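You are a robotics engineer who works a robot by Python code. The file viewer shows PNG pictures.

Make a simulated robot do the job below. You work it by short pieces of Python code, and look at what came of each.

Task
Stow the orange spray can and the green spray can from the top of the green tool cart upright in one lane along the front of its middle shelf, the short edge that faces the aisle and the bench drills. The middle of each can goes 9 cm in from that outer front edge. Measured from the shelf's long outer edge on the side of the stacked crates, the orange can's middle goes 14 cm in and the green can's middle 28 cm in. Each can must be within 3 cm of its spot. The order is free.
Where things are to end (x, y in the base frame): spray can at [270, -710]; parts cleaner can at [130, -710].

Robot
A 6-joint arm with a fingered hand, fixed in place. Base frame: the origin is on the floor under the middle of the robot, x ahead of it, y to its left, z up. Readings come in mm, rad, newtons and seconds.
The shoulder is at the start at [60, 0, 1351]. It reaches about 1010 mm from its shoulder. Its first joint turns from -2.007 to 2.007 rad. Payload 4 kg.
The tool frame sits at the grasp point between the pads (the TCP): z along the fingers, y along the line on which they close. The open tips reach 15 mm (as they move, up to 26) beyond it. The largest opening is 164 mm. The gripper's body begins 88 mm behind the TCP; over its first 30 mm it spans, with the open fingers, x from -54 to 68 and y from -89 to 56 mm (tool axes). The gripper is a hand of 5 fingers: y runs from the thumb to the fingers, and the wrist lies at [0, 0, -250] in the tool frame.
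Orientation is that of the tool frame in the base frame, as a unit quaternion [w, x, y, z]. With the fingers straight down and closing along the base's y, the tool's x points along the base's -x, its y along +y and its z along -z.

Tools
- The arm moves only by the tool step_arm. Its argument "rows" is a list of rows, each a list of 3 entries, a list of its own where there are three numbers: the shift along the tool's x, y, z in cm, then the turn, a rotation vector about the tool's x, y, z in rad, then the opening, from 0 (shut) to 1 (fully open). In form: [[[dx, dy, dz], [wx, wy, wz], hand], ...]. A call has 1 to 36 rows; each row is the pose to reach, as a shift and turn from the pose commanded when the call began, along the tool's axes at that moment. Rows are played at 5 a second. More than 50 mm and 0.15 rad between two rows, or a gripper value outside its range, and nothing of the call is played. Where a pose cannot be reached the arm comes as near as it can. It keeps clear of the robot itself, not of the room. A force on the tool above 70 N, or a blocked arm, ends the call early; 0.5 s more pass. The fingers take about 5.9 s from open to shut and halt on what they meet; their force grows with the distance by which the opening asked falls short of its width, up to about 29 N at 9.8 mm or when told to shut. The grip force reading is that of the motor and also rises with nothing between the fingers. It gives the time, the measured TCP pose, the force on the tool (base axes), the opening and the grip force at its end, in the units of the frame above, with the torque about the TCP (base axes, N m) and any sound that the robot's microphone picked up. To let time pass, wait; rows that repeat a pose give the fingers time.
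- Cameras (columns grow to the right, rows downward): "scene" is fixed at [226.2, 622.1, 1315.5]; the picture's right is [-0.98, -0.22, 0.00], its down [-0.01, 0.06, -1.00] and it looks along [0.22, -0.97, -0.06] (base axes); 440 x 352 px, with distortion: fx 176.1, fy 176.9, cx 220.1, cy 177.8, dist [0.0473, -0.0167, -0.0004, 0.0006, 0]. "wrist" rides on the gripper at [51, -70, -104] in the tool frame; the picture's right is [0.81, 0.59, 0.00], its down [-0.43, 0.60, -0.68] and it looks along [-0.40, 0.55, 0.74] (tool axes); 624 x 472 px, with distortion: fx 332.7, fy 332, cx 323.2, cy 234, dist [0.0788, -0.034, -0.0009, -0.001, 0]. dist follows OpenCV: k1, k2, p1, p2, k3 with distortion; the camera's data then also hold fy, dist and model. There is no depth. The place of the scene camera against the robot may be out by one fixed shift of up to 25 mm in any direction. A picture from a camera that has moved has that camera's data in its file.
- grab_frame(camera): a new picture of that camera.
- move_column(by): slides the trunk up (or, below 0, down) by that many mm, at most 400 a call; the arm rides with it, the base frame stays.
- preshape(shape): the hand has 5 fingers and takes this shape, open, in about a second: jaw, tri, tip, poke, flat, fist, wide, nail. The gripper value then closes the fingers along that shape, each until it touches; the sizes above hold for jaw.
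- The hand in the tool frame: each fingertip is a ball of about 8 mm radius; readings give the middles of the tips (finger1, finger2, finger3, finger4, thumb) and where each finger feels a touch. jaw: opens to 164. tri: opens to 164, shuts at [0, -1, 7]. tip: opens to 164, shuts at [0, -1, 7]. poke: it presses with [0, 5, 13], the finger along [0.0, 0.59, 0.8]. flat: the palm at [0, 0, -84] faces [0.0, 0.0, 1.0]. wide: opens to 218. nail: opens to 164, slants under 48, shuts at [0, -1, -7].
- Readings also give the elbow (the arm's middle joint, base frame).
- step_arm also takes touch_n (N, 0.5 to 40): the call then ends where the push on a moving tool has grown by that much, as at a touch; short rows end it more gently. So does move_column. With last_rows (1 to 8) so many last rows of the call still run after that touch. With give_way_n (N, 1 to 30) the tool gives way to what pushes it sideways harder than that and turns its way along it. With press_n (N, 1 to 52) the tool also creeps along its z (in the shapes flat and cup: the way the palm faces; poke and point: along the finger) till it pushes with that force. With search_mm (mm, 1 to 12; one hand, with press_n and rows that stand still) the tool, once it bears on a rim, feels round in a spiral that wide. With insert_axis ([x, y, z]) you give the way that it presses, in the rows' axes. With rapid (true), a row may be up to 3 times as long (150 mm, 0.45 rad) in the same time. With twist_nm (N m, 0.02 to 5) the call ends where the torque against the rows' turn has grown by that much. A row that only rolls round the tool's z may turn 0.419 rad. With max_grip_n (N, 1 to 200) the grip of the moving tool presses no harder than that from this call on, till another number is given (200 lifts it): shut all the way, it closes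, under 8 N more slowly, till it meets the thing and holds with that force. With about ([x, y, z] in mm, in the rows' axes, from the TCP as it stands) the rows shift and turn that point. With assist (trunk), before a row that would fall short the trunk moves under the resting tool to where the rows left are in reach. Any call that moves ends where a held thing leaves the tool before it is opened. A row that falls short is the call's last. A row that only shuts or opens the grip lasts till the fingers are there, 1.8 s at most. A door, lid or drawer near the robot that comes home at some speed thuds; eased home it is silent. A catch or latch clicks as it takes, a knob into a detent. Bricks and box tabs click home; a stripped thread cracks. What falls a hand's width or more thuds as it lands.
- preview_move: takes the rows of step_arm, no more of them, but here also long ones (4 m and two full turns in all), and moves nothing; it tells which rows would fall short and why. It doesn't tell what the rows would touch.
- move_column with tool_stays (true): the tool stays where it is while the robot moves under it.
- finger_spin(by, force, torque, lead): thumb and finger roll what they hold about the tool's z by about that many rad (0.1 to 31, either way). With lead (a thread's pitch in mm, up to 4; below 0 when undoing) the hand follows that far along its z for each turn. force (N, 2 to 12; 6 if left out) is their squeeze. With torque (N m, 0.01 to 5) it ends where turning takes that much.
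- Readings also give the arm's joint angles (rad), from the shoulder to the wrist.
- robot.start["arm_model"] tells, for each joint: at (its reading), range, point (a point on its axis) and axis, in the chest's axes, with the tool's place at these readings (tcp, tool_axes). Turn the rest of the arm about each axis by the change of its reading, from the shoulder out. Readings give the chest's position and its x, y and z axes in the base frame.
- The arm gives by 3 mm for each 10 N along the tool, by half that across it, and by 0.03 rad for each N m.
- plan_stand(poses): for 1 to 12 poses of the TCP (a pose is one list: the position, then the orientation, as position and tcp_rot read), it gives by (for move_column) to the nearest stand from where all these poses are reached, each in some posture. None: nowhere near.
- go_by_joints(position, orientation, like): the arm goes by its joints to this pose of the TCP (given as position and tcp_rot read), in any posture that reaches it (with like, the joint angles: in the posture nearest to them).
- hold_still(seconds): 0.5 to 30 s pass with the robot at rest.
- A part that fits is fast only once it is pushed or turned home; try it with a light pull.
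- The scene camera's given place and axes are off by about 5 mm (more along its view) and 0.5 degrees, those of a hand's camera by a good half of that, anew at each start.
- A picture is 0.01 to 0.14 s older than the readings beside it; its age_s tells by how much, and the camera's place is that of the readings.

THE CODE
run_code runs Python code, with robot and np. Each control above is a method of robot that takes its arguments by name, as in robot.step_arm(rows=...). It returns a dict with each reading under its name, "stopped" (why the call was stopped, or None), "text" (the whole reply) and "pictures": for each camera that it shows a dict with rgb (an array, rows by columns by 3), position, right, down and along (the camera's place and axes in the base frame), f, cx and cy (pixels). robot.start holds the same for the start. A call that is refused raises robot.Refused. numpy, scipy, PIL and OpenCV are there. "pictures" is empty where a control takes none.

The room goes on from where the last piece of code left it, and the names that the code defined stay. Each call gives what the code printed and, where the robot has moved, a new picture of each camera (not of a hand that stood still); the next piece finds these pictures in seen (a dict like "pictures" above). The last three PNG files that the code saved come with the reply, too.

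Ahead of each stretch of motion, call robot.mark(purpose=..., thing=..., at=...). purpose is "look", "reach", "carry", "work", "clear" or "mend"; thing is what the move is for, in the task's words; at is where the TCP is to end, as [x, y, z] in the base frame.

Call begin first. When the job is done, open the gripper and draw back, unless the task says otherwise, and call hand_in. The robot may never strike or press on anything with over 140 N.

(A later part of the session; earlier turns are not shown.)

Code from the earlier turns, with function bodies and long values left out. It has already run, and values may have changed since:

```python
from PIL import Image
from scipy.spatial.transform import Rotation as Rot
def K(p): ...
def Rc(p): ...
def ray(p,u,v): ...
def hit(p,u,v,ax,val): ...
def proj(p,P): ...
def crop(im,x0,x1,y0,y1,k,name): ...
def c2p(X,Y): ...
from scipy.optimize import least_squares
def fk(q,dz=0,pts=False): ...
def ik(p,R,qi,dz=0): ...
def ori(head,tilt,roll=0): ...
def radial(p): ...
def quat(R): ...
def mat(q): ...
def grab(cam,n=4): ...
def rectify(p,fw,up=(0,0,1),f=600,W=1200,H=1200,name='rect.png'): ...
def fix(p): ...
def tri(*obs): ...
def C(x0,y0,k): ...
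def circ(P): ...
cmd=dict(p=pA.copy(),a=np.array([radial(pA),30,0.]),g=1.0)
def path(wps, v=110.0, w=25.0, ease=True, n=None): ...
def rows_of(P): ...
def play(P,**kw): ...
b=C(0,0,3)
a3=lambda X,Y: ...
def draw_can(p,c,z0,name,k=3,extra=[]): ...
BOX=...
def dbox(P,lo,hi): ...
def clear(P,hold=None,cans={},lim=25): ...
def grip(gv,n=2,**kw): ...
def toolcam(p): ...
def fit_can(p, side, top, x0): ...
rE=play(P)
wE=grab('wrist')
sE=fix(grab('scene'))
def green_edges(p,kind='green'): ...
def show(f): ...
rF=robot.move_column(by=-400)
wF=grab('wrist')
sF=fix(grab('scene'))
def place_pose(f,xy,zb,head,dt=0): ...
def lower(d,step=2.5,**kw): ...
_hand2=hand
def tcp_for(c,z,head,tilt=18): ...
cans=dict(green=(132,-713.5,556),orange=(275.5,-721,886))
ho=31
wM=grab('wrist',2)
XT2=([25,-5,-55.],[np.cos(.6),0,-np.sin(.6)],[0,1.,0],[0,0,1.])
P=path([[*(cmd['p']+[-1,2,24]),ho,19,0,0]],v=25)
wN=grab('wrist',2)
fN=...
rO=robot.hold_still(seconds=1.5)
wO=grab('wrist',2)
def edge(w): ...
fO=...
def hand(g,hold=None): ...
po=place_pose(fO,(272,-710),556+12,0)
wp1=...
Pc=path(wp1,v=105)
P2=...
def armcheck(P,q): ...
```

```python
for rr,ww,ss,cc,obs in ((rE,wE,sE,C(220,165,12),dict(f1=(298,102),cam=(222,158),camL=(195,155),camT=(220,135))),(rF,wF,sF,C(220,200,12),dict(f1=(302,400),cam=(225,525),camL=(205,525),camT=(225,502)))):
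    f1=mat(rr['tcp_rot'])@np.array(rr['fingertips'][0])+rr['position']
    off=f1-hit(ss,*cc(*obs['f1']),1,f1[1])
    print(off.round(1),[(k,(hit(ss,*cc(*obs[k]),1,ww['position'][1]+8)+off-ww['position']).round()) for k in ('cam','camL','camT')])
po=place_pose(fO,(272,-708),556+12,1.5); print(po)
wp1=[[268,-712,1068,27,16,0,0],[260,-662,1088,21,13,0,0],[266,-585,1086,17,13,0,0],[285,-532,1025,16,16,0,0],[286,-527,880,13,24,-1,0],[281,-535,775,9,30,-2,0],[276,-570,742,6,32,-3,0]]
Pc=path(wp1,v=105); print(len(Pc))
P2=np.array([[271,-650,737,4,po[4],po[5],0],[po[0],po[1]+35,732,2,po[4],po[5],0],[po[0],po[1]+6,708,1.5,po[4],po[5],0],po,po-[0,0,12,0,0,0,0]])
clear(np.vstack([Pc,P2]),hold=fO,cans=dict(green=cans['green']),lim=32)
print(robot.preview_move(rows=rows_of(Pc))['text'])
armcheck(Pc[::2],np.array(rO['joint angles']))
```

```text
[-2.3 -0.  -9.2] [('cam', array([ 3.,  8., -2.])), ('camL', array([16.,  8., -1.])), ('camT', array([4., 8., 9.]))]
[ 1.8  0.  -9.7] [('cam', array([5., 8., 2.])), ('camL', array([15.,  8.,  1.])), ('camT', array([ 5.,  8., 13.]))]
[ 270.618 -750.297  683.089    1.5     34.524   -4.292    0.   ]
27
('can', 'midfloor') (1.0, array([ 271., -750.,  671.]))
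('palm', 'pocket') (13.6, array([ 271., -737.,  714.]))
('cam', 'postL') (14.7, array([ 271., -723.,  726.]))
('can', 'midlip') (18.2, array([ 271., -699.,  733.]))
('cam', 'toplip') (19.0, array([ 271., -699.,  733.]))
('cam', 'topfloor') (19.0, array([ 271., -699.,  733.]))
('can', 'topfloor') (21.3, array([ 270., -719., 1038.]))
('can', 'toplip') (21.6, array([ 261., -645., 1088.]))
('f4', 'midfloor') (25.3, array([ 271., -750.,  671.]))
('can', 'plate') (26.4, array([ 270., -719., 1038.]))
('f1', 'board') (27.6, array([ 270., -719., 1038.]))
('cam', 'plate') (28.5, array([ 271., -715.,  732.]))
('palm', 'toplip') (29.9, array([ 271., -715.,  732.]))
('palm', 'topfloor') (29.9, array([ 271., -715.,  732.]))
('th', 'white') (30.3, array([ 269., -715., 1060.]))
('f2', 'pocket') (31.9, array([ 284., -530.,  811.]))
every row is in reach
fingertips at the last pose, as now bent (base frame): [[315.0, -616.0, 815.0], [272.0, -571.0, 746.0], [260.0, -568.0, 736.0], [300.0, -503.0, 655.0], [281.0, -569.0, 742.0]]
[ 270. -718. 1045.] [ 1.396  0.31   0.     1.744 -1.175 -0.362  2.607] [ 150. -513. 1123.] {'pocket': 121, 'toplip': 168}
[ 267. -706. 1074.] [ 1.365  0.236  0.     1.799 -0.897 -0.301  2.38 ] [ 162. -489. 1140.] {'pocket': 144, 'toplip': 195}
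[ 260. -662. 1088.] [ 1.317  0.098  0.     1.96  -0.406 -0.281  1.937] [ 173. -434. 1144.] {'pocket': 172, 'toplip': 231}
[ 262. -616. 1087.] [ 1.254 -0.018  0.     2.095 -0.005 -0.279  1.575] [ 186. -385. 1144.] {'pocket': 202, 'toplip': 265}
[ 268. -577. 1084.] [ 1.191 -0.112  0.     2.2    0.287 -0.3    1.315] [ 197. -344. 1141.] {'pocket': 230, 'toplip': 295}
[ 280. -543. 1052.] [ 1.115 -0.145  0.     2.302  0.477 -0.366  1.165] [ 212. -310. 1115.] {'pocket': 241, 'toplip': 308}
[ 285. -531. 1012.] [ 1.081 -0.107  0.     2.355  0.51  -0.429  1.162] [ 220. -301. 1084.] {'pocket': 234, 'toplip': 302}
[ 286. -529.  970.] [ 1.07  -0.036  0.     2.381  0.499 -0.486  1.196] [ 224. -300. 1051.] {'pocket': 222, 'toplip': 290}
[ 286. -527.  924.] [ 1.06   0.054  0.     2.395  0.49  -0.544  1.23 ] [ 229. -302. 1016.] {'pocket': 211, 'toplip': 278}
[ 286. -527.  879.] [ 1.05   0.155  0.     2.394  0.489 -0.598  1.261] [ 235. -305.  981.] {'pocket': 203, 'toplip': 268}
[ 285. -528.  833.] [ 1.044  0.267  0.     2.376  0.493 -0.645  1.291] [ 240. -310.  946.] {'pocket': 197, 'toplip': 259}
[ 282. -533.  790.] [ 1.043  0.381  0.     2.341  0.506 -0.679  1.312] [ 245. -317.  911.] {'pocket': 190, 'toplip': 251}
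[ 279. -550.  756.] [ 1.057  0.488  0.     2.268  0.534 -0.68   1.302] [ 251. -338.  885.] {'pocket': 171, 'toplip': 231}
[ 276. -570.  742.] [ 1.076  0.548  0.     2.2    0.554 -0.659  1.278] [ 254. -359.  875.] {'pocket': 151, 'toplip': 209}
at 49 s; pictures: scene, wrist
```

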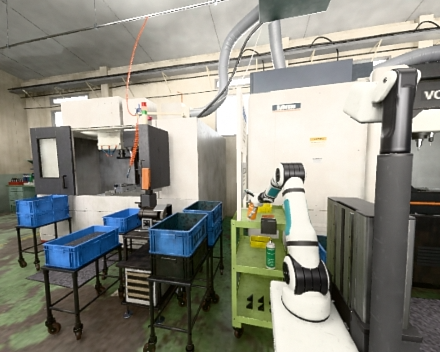

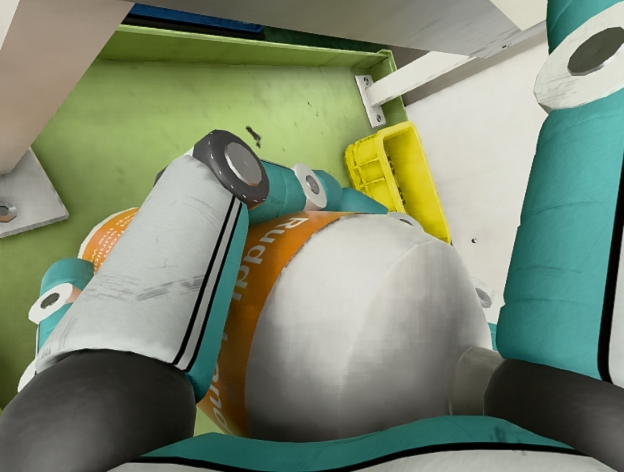

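```python
rP=play(Pc)
wP=grab('wrist',2); sP=grab('scene')
print(edge(wO),edge(wP))
Image.fromarray(wP['rgb']).resize((1872,1416),Image.BICUBIC).save('b.png')
crop(sP['rgb'],220,310,200,290,12,'c1.png')
```

```text
t: 54.7
position: [278.1, -569.0, 741.5]
tcp_rot: [0.335, 0.664, -0.568, 0.352]
force: [0.1, -0.1, -3.1]
ft_torque: [-0.18, -0.02, -0.03]
finger_gap: 20.9
gripper_force: 29.3
shape: tri
fingertips: [[90.5, -29.0, 4.9], [4.6, 6.1, 0.6], [-7.8, 16.0, 2.5], [-107.1, -35.5, -7.4], [-0.6, -4.0, 0.4]]
touch: [-, [24.3, 31.0, -60.9], [-26.9, 31.4, -25.3], [-106.2, -31.7, -4.3], [-2.4, -21.0, -23.4]]
joint angles: [1.068, 0.545, 0.0, 2.203, 0.567, -0.663, 1.272]
elbow: [163.4, -187.3, 1231.1]
joints allow a turn about the tool's z of: [1.745, -4.189]
trunk travel left (down, up): [-480.0, 510.0]
chest position: [0.8, -1.0, 950.6]
chest axes: [[1.0, 0.0, -0.0006], [0.0, 1.0, 0.001], [0.0006, -0.001, 1.0]]
stopped None err [ 2.1  1.  -0.5] [-0.16  0.02 -0.11]
([317, 289, 265, 251, 245, 250], 7606) ([317, 287, 264, 251, 241, 247], 7074)
at 55 s; pictures: scene, wrist, b.png, c1.png
```

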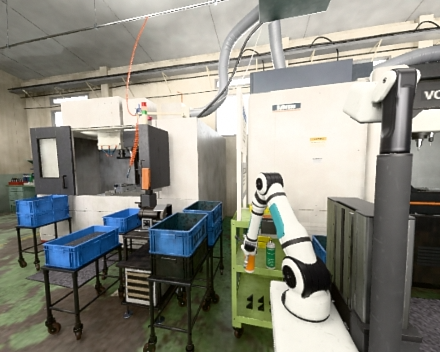

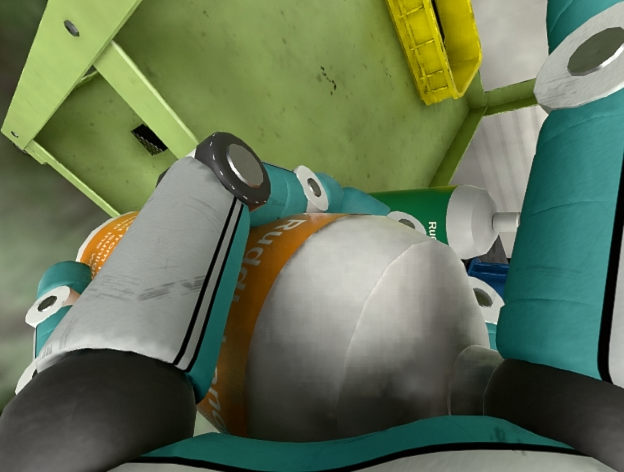

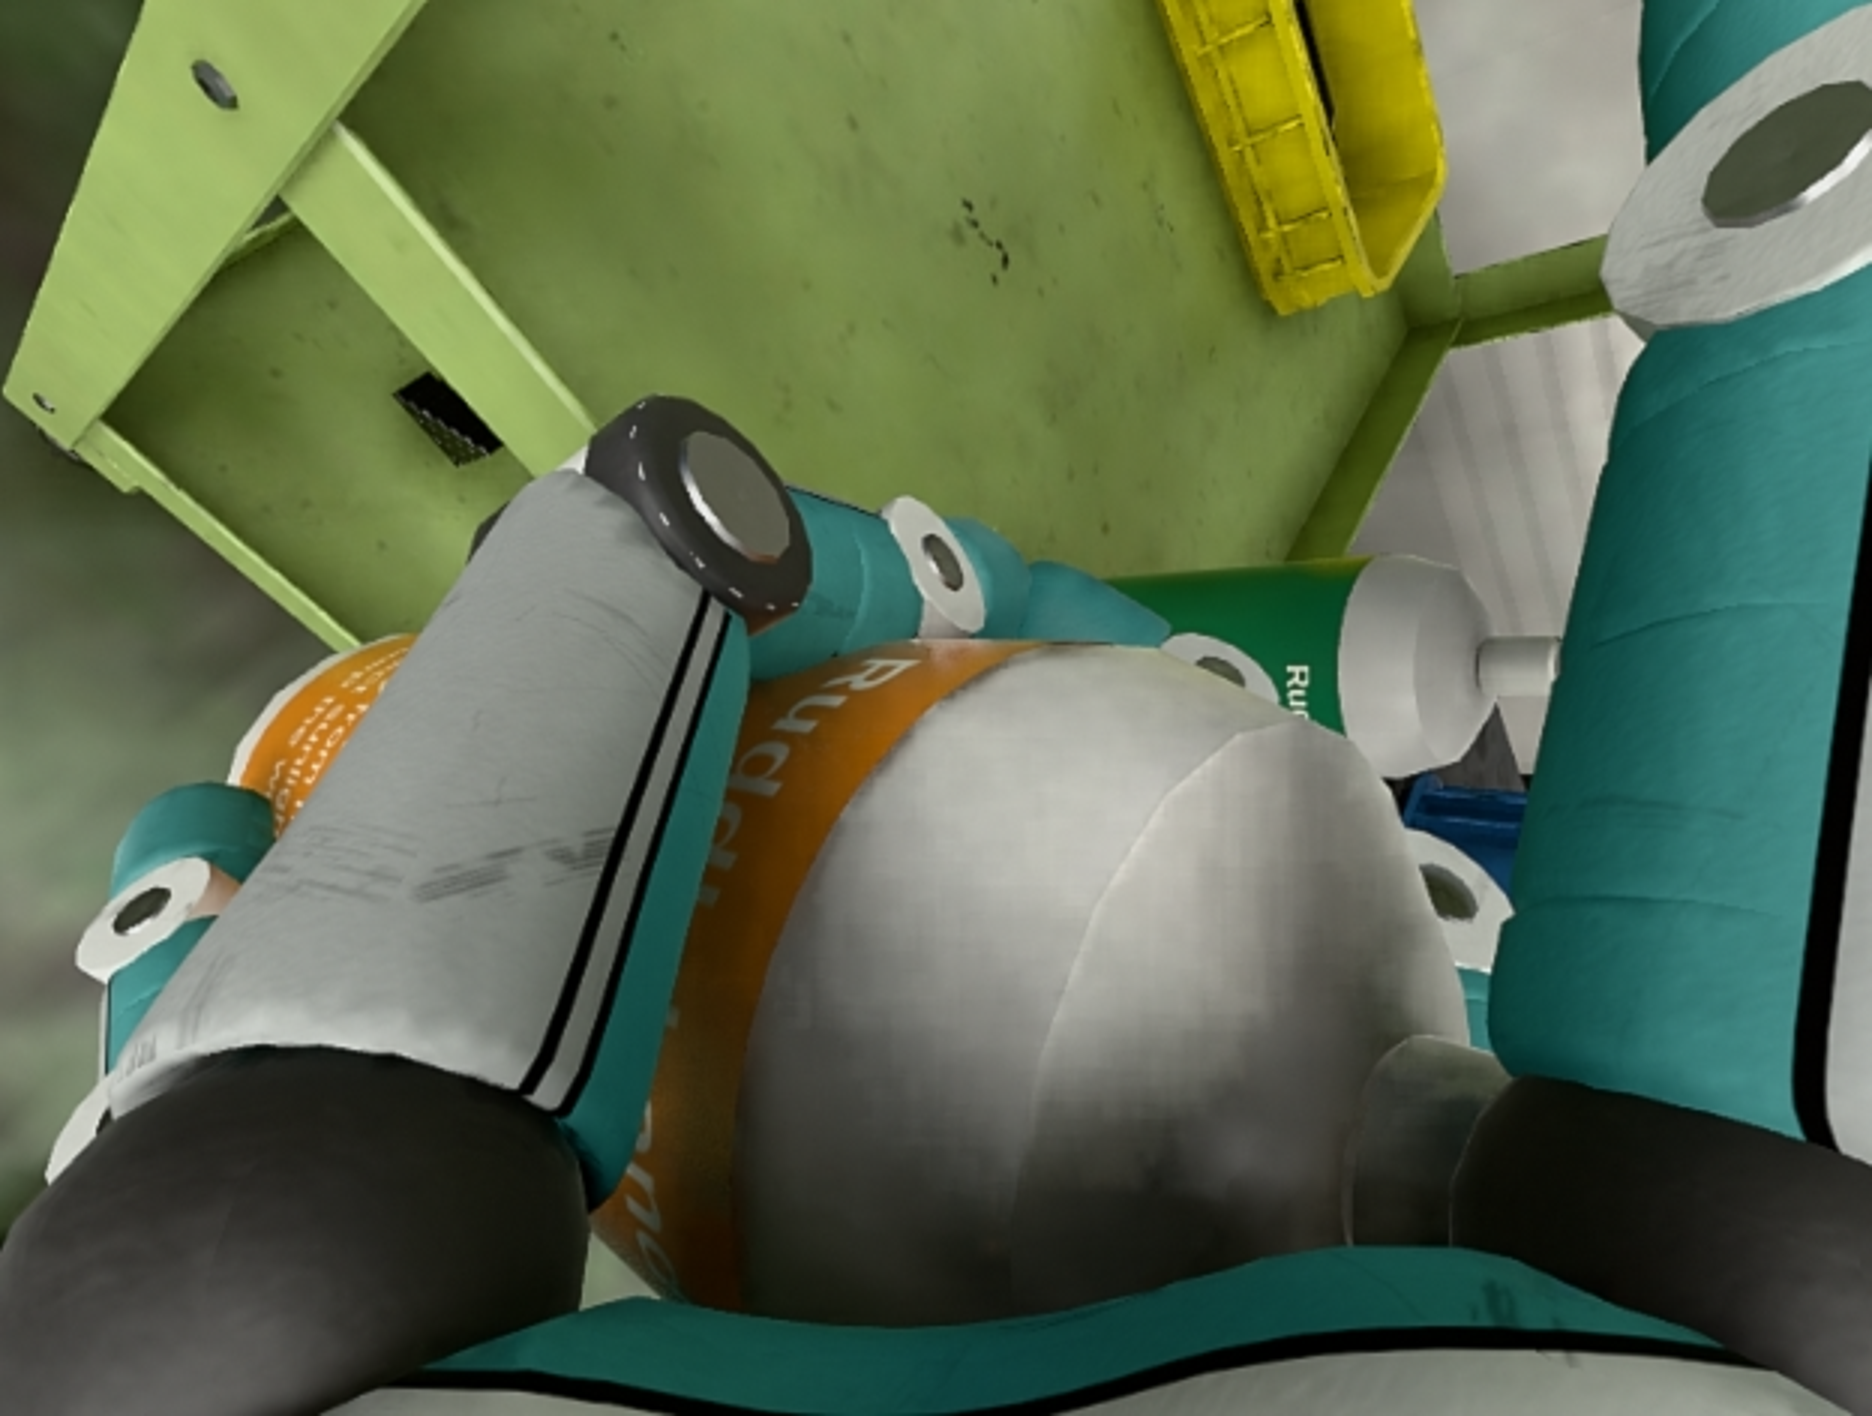

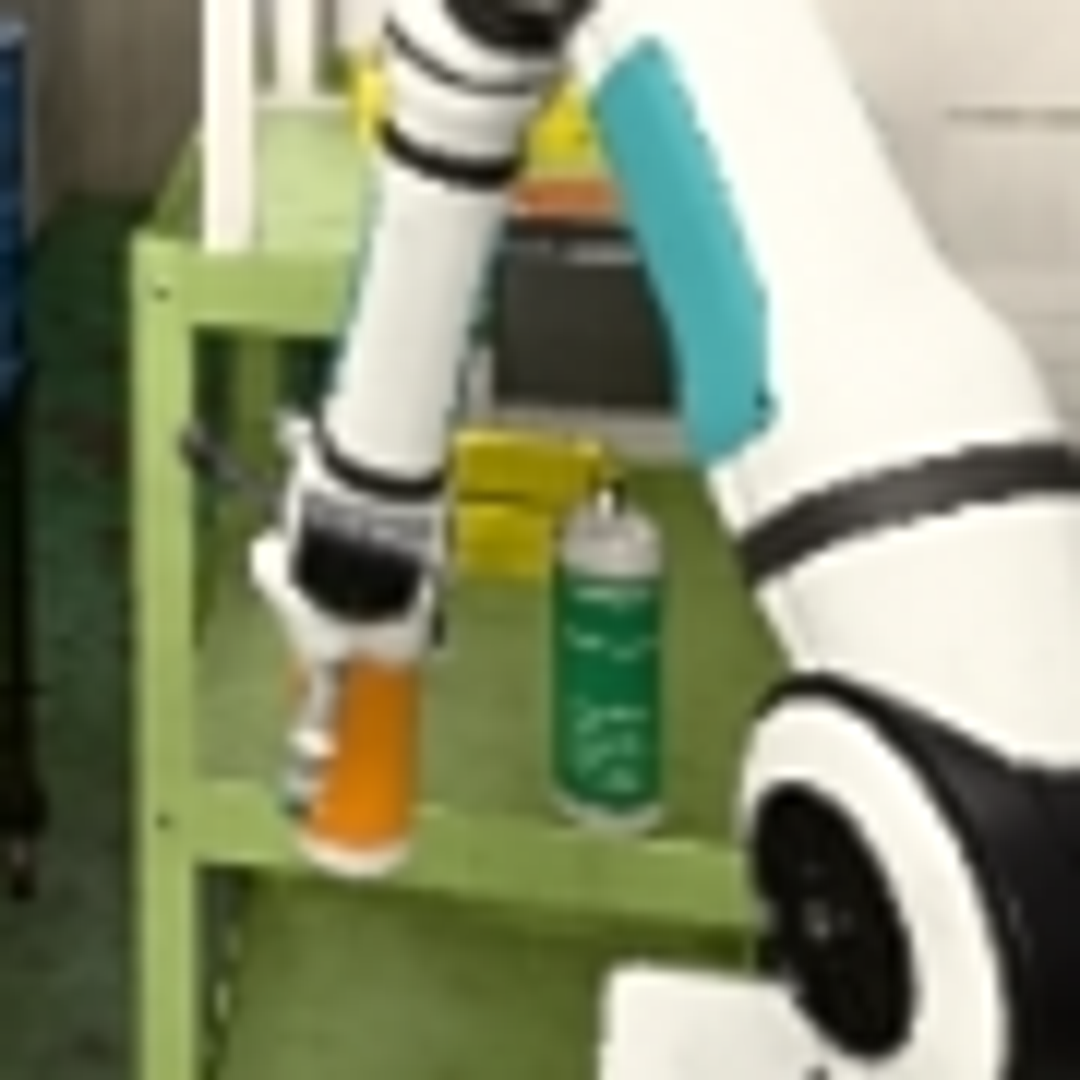

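```python
def fit_can2(p,side,top,bot,f0):
    t=np.linspace(0,2*np.pi,2880)
    def un(x): ax=Rot.from_rotvec([0,x[3],x[4]]).apply(f0[1]); return x[:3],ax
    def f(x):
        c,ax=un(x); e=[]; e1=np.cross(ax,[0,1,0]); e1/=np.linalg.norm(e1); e2=np.cross(ax,e1); ring=33*(np.outer(np.cos(t),e1)+np.outer(np.sin(t),e2))
        for u in side: o,d=ray(p,*u); n=np.cross(d,ax); e.append(abs((c-o)@n)/np.linalg.norm(n)-33)
        for us,h in ((top,0),(bot,-160)):
            for u in us:
                o,d=ray(p,*u); cc=c+h*ax; X=o+d*((cc-o)@ax)/(d@ax); e.append((np.linalg.norm(X-cc)-33)*abs(d@ax))
        return e
    r=least_squares(f,np.r_[f0[0],0,0],x_scale=[1,1,1,.01,.01]); return (*un(r.x),np.abs(r.fun).max())
fP=fit_can2(toolcam(wP),[b(*u) for u in [(415,633),(915,638),(1080,642),(592,1238),(640,1272),(680,1299)]],[b(*u) for u in [(1020,656),(933,707),(852,800),(777,940),(740,1080),(733,1200),(745,1305)]],[b(*u) for u in [(385,636),(332,652),(275,692),(238,742),(228,778)]],fO); show(fP)
for n,u in dict(lipL=(335,122),lipLb=(280,196),bolt=(214,84),postO=(122,55),postI=(420,5),lip2=(585,428)).items(): print(n,hit(wP,*b(*u),1,-620).round(1),hit(wP,*b(*u),1,-617).round(1))
print(tri((wP,b(214,84)),(wF,b(95,251))))
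cmd['p']+=[1,1,0]
po=place_pose(fP,(273,-709),556+12,1); print(po)
Pd=path([[272,-645,737,3,po[4],po[5],0],[po[0],po[1]+35,731,1.5,po[4],po[5],0],[po[0],po[1]+6,707,1,po[4],po[5],0],po],v=65); print(len(Pd))
clear(np.vstack([Pd,po-[0,0,12,0,0,0,0]]),hold=fP,cans=dict(green=cans['green']),lim=32)
print(robot.preview_move(rows=rows_of(Pd))['text'])
```

```text
ring [ 12.7  -1.5 -60.3] axis [ 0.828  0.058 -0.557] pitch 33.9 roll 3.3 bottom [-119.9  -10.8   28.8] res 0.59
lipL [ 379.4 -620.   600. ] [ 378.5 -617.   605.9]
lipLb [ 379.3 -620.   554.9] [ 378.4 -617.   561.9]
bolt [ 398.8 -620.   568.5] [ 397.4 -617.   575.2]
postO [ 415.2 -620.   542.2] [ 413.4 -617.   549.5]
postI [ 379.6 -620.   650.6] [ 378.7 -617.   655.2]
lip2 [ 308.5 -620.   597.3] [ 309.4 -617.   603.3]
(array([ 400.8, -623.2,  561. ]), [0.5, 0.5])
[ 271.381 -752.151  683.975    1.      33.853   -3.997    0.   ]
17
('can', 'midfloor') (1.0, array([ 271., -752.,  672.]))
('cam', 'postL') (13.7, array([ 271., -725.,  728.]))
('palm', 'pocket') (15.3, array([ 271., -737.,  719.]))
('can', 'midlip') (17.2, array([ 271., -703.,  733.]))
('cam', 'toplip') (19.3, array([ 271., -696.,  734.]))
('cam', 'topfloor') (19.3, array([ 271., -696.,  734.]))
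('f4', 'midfloor') (25.7, array([ 271., -752.,  672.]))
('palm', 'toplip') (29.8, array([ 271., -731.,  724.]))
('palm', 'topfloor') (29.8, array([ 271., -731.,  724.]))
('cam', 'plate') (30.0, array([ 271., -713.,  732.]))
every row is in reach
fingertips at the last pose, as now bent (base frame): [[307.0, -804.0, 755.0], [265.0, -755.0, 689.0], [254.0, -751.0, 677.0], [298.0, -684.0, 599.0], [275.0, -752.0, 685.0]]
at 55 s; pictures: scene, wrist
```

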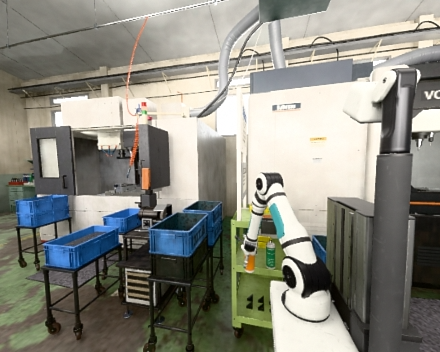

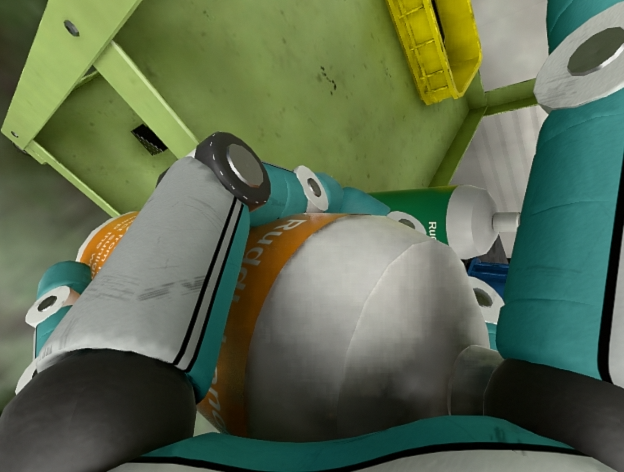

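```python
rQ=play(Pd)
if rQ['stopped'] is None and abs(rQ['force'][2]+3.6)<2 and np.hypot(*rQ['force'][:2])<2.5:
    rR=lower(20,2,touch_n=3)
wR=grab('wrist',2); sR=grab('scene')
print(edge(wP),edge(wR))
crop(sR['rgb'],220,310,200,290,12,'c1.png')
```

```text
t: 59.1
position: [271.6, -751.5, 685.7]
tcp_rot: [0.342, 0.65, -0.596, 0.323]
force: [0.3, 0.2, -3.3]
ft_torque: [-0.16, 0.0, -0.02]
finger_gap: 20.9
gripper_force: 29.5
shape: tri
fingertips: [[90.5, -29.0, 4.9], [5.1, 6.3, 1.0], [-7.8, 16.0, 2.5], [-107.7, -35.6, -7.9], [-0.6, -4.0, 0.4]]
touch: [-, [25.3, 30.7, -61.9], [-25.1, 32.5, -25.3], [-106.6, -31.4, -3.8], [-3.1, -21.5, -23.6]]
joint angles: [1.206, 0.942, 0.0, 1.559, 0.768, -0.422, 0.977]
elbow: [171.7, -289.3, 1128.0]
joints allow a turn about the tool's z of: [1.92, -4.014]
trunk travel left (down, up): [-480.0, 510.0]
chest position: [1.3, -1.9, 951.4]
chest axes: [[1.0, 0.0, -0.0006], [0.0, 1.0, 0.0018], [0.0006, -0.0018, 1.0]]
stopped None err [0.2 0.7 1.7] [-0.01  0.1  -0.09]
t: 61.5
position: [270.4, -752.0, 672.2]
tcp_rot: [0.341, 0.651, -0.596, 0.324]
force: [0.1, 0.2, -3.0]
ft_torque: [-0.11, -0.08, -0.01]
finger_gap: 20.9
gripper_force: 29.1
shape: tri
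fingertips: [[90.5, -29.0, 4.9], [4.9, 5.3, -0.3], [-7.8, 16.0, 2.5], [-107.7, -35.6, -7.9], [0.2, -2.9, -0.1]]
touch: [-, [25.1, 30.3, -62.6], [-25.2, 32.2, -25.6], [-105.6, -32.2, -4.1], [-2.0, -21.2, -23.6]]
joint angles: [1.206, 0.972, 0.0, 1.546, 0.74, -0.433, 1.009]
elbow: [170.8, -291.7, 1119.7]
joints allow a turn about the tool's z of: [1.92, -4.014]
trunk travel left (down, up): [-480.0, 510.0]
chest position: [1.3, -1.8, 951.3]
chest axes: [[1.0, 0.0, -0.0006], [0.0, 1.0, 0.0018], [0.0006, -0.0018, 1.0]]
stopped in row 9: the force on the tool changed by as much as was asked; the commanded pose now lies on the row's line, as far along as the tool got
stopped stopped in row 9: the force on the tool changed by as much as was asked; the commanded pose now lies on the row's line, as far along as the tool got err [-1.   0.2  8.2] [ 0.04 -0.01  0.06]
([317, 287, 264, 251, 241, 247], 7074) ([321, 291, 269, 254, 241, 247], 4985)
at 62 s; pictures: scene, wrist, c1.png
```

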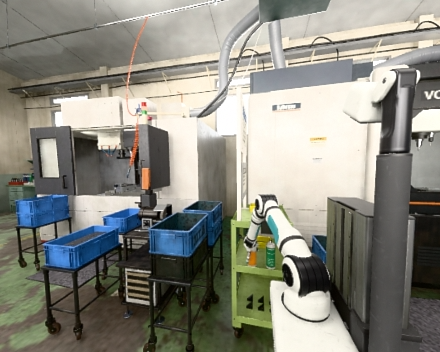

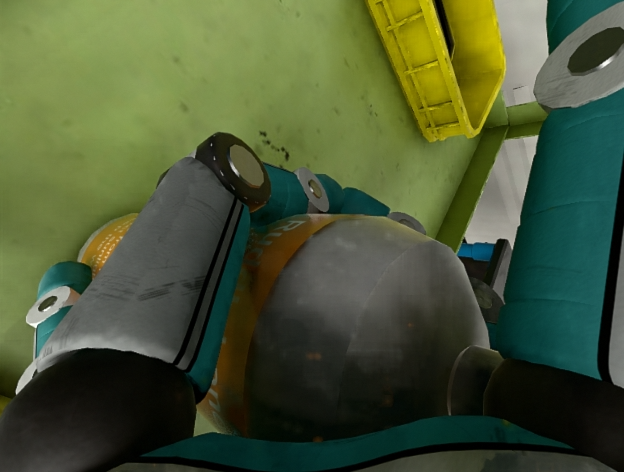

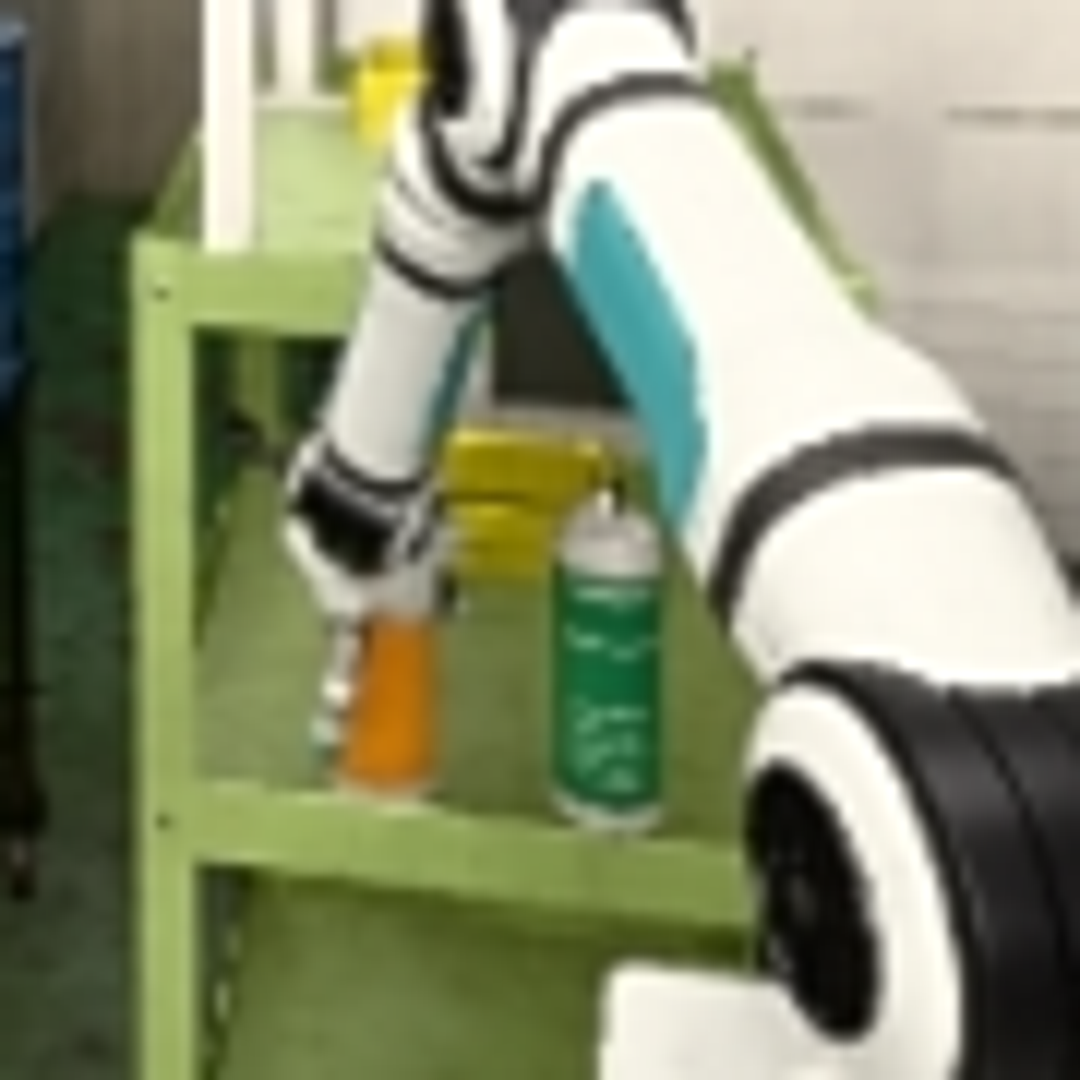

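```python
robot.mark(purpose='clear',thing='orange spray can',at=[270,-530,745])
rS=play(np.array([np.r_[cmd['p']-[0,0,.7],cmd['a'],.62]]*3))
wS=grab('wrist'); sS=grab('scene')
Image.fromarray((255*(wS['rgb']/255.)**.7).astype(np.uint8)).resize((1872,1416),Image.BICUBIC).save('b.png')
crop(sS['rgb'],220,310,200,290,12,'c1.png')
```

```text
t: 64.0
position: [269.9, -751.9, 671.3]
tcp_rot: [0.34, 0.651, -0.598, 0.321]
force: [0.3, 0.2, 1.6]
mean force: [0.06, 1.26, 1.55]
ft_torque: [0.05, -0.01, 0.04]
finger_gap: 101.8
gripper_force: 0.0
shape: tri
fingertips: [[111.9, -37.6, -10.9], [33.8, 48.4, 6.8], [-34.8, 48.7, 6.7], [-113.5, -36.7, -10.5], [0.1, -59.7, 6.8]]
joint angles: [1.208, 0.972, 0.0, 1.546, 0.744, -0.428, 1.002]
elbow: [171.2, -292.1, 1119.4]
joints allow a turn about the tool's z of: [1.92, -4.014]
trunk travel left (down, up): [-480.0, 510.0]
chest position: [1.1, -1.4, 951.4]
chest axes: [[1.0, 0.0, -0.0004], [0.0, 1.0, 0.0014], [0.0004, -0.0014, 1.0]]
stopped None err [-1.5  0.3 -0.2] [ 0.39  0.07 -0.17]
at 64 s; pictures: scene, wrist, b.png, c1.png
```

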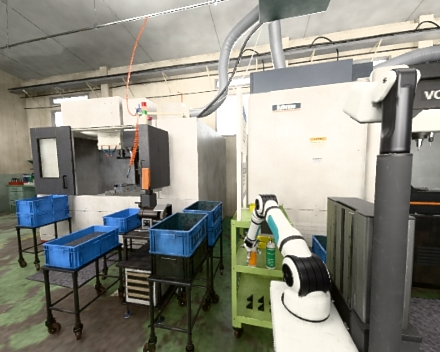

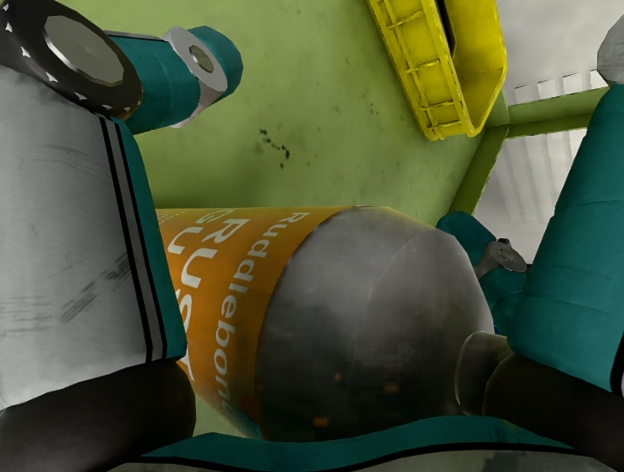

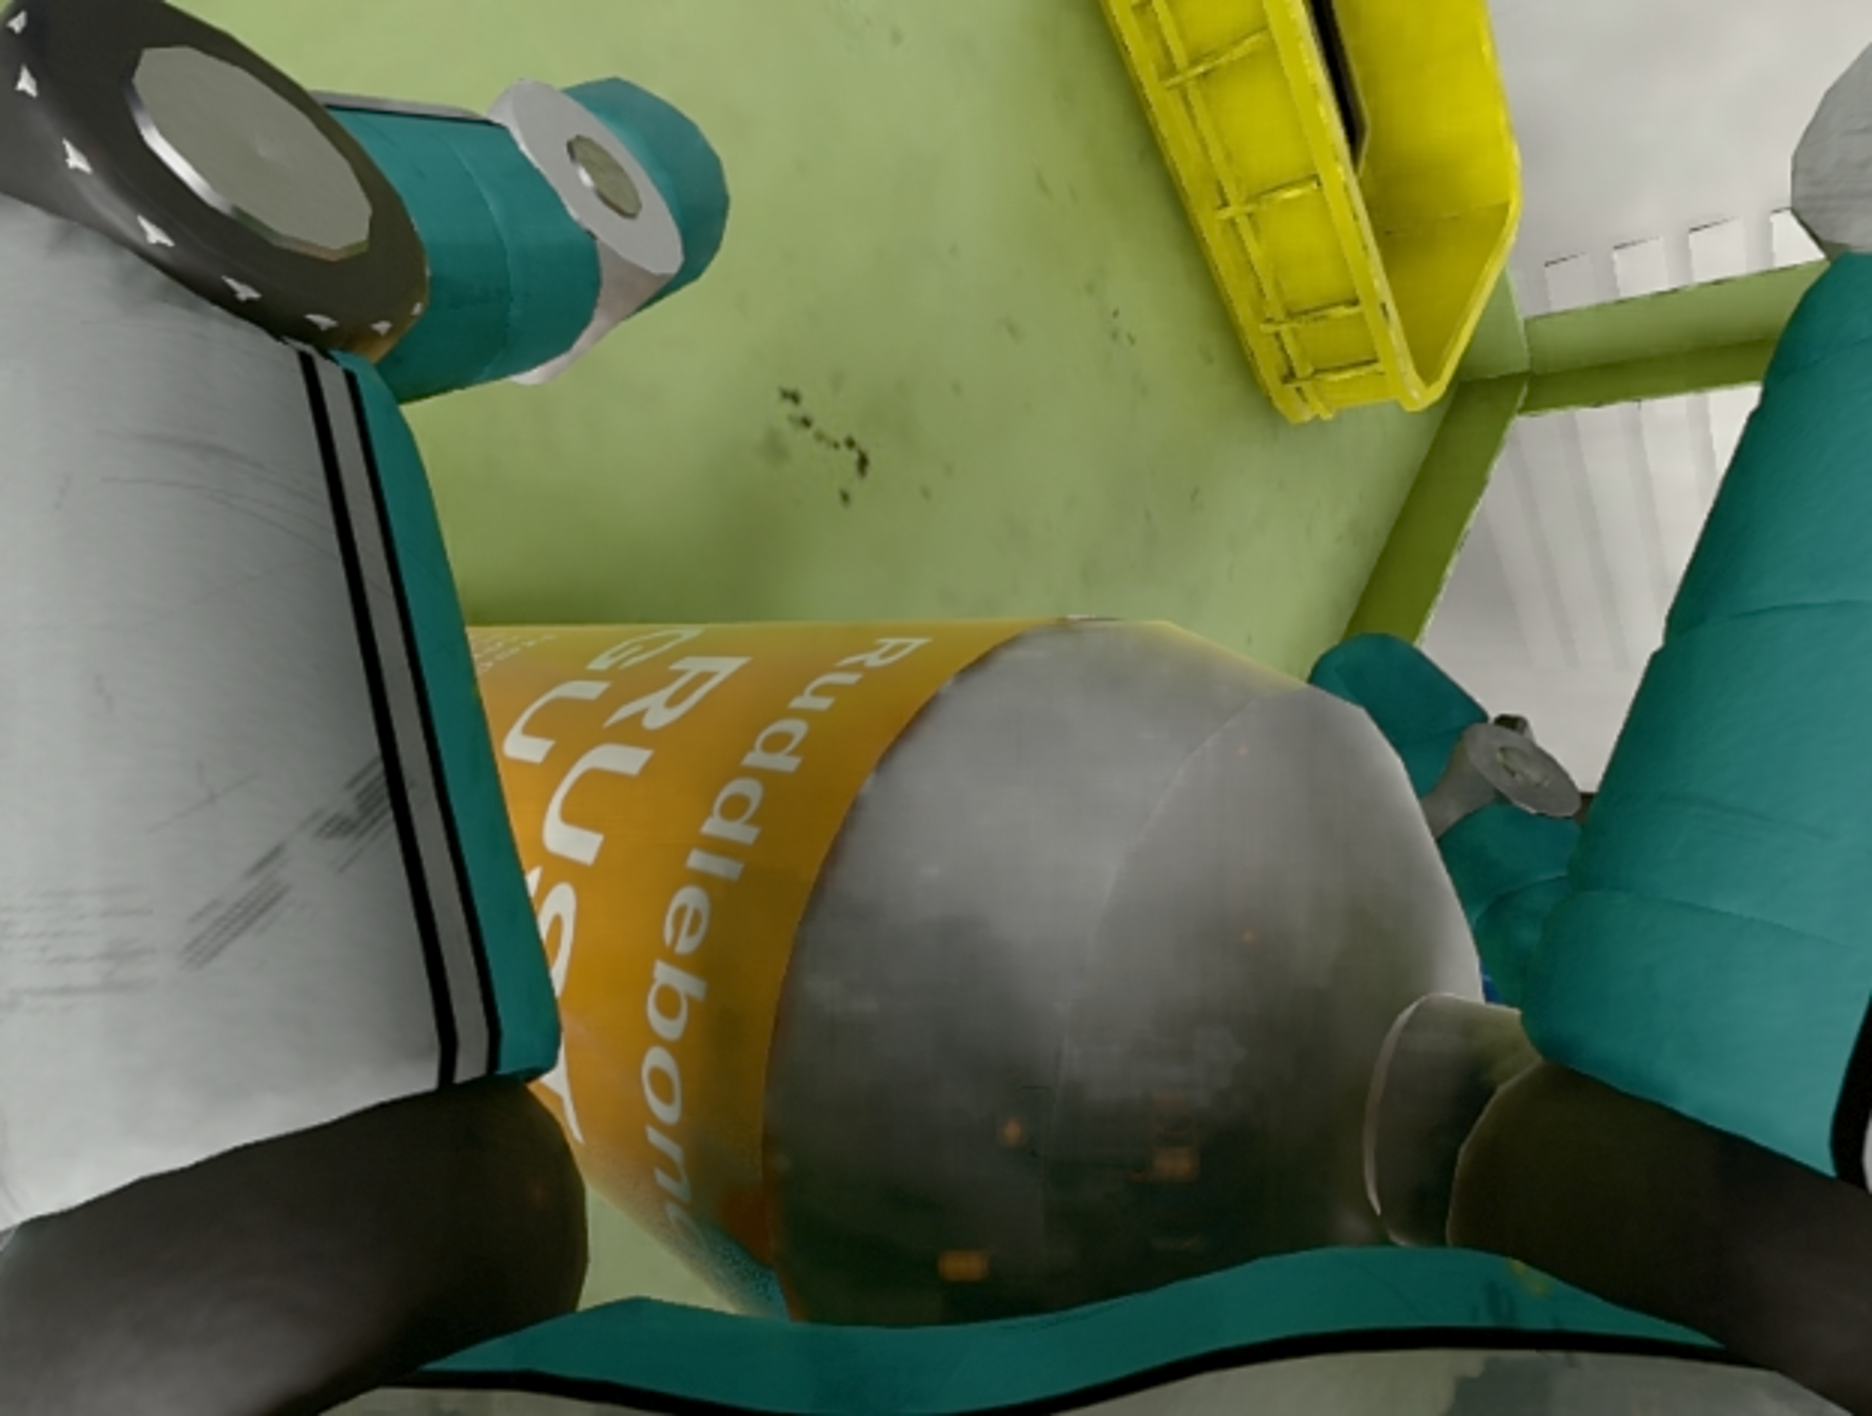

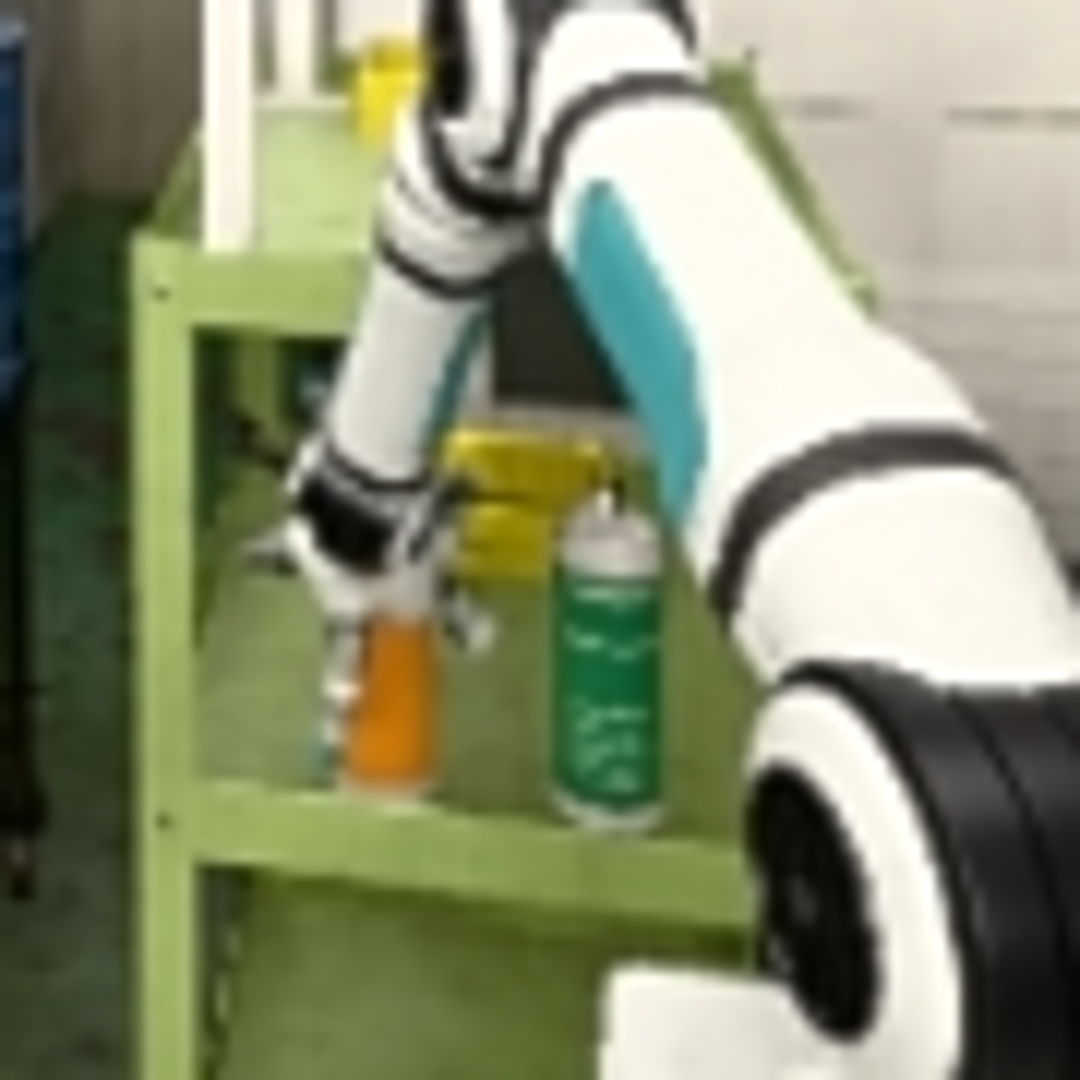

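```python
fS=fit_can2(toolcam(wS),[b(*u) for u in [(475,625),(760,621),(1050,617),(590,1190),(670,1252),(738,1308)]],[b(*u) for u in [(1025,634),(940,690),(865,785),(800,925),(768,1070),(764,1190),(778,1280)]],[],fP); show(fS)
Rm=mat(rS['tcp_rot']); ob_=Rm@(fS[0]-160*fS[1])+rS['position']; print(Rm@fS[1],ob_)
a=cmd['a']; p=cmd['p']
Pe=path([[p[0]-.3,p[1]+25,p[2]+27,*a,.62],[p[0]-1,p[1]+65,p[2]+48,2,32,-3,.62],[p[0]-2,p[1]+130,p[2]+56,4,28,-1,.62],[272,-520,735,10,24,0,.8]],v=80); print(len(Pe))
clear(Pe,cans=dict(green=cans['green'],orange=(ob_[0],ob_[1],556)),lim=25)
print(robot.preview_move(rows=rows_of(Pe))['text'])
```

```text
ring [ 14.2  -1.3 -58. ] axis [ 0.836  0.068 -0.544] pitch 33.1 roll 3.9 bottom [-119.6  -12.2   29. ] res 0.15
[-0.008 -0.022  1.   ] [ 273.012 -708.243  555.63 ]
16
('f1', 'orange') (-2.7, array([ 271., -751.,  673.]))
('f4', 'orange') (-1.2, array([ 271., -751.,  673.]))
('f2', 'orange') (1.1, array([ 271., -751.,  673.]))
('palm', 'orange') (5.8, array([ 271., -751.,  673.]))
('th', 'orange') (9.4, array([ 271., -751.,  673.]))
('f3', 'orange') (11.1, array([ 271., -721.,  703.]))
('cam', 'postL') (13.7, array([ 271., -724.,  700.]))
('f4', 'midlip') (16.1, array([ 271., -705.,  712.]))
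('th', 'postL') (17.1, array([ 271., -701.,  714.]))
('f4', 'midfloor') (20.8, array([ 271., -751.,  673.]))
('palm', 'pocket') (23.8, array([ 271., -724.,  700.]))
every row is in reach
fingertips at the last pose, as now bent (base frame): [[314.0, -548.0, 840.0], [227.0, -548.0, 762.0], [222.0, -520.0, 699.0], [298.0, -458.0, 635.0], [330.0, -516.0, 731.0]]
at 64 s; pictures: scene, wrist
```

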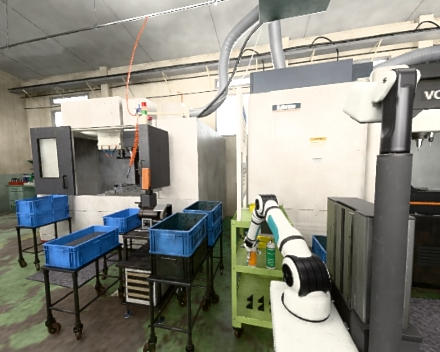

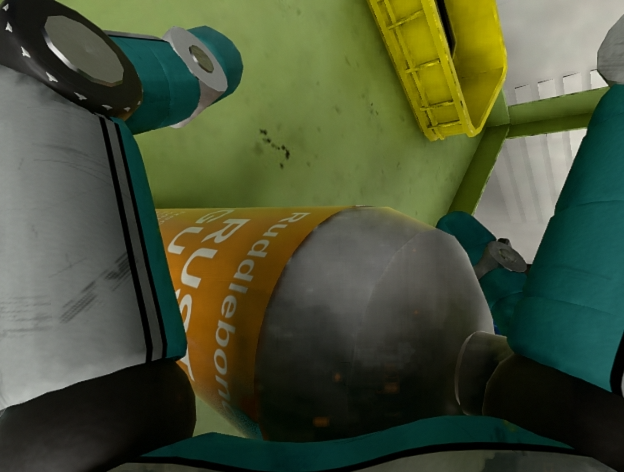

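```python
Pe=path([[p[0]-.3,p[1]+25,p[2]+27,*a,.62],[p[0]-1,p[1]+65,p[2]+48,2,32,-3,.62],[p[0]-2,p[1]+130,p[2]+56,4,28,-1,.64],[272,-520,735,10,24,0,.85]],v=68)
rT=play(Pe)
wT=grab('wrist'); sT=grab('scene')
im=draw_can(wT,(273,-708.3),557,'b.png')
im2=draw_can(wT,(131.8,-713.4),557,'b.png')
Image.fromarray(np.where((im2[...,2:].astype(int)>im[...,2:]),im2,im)).save('b.png')
crop(sT['rgb'],220,310,200,290,12,'c1.png')
```

```text
t: 68.8
position: [274.5, -520.5, 733.2]
tcp_rot: [0.351, 0.642, -0.541, 0.414]
force: [0.5, 0.2, 0.8]
ft_torque: [0.0, 0.01, 0.01]
finger_gap: 139.6
gripper_force: 0.1
shape: tri
fingertips: [[111.9, -37.6, -10.9], [45.3, 62.8, 6.8], [-46.3, 62.8, 7.0], [-113.5, -36.7, -10.5], [0.2, -78.3, 6.8]]
joint angles: [1.038, 0.579, 0.0, 2.368, 0.405, -0.969, 1.485]
elbow: [175.0, -191.5, 1227.3]
joints allow a turn about the tool's z of: [1.396, -4.363]
trunk travel left (down, up): [-480.0, 510.0]
chest position: [1.3, -0.6, 951.3]
chest axes: [[1.0, 0.0, -0.0005], [0.0, 1.0, 0.0007], [0.0005, -0.0007, 1.0]]
stopped None err [ 2.5 -0.5 -1.8] [ 0.2   0.19 -0.34]
at 69 s; pictures: scene, wrist, b.png, c1.png
```

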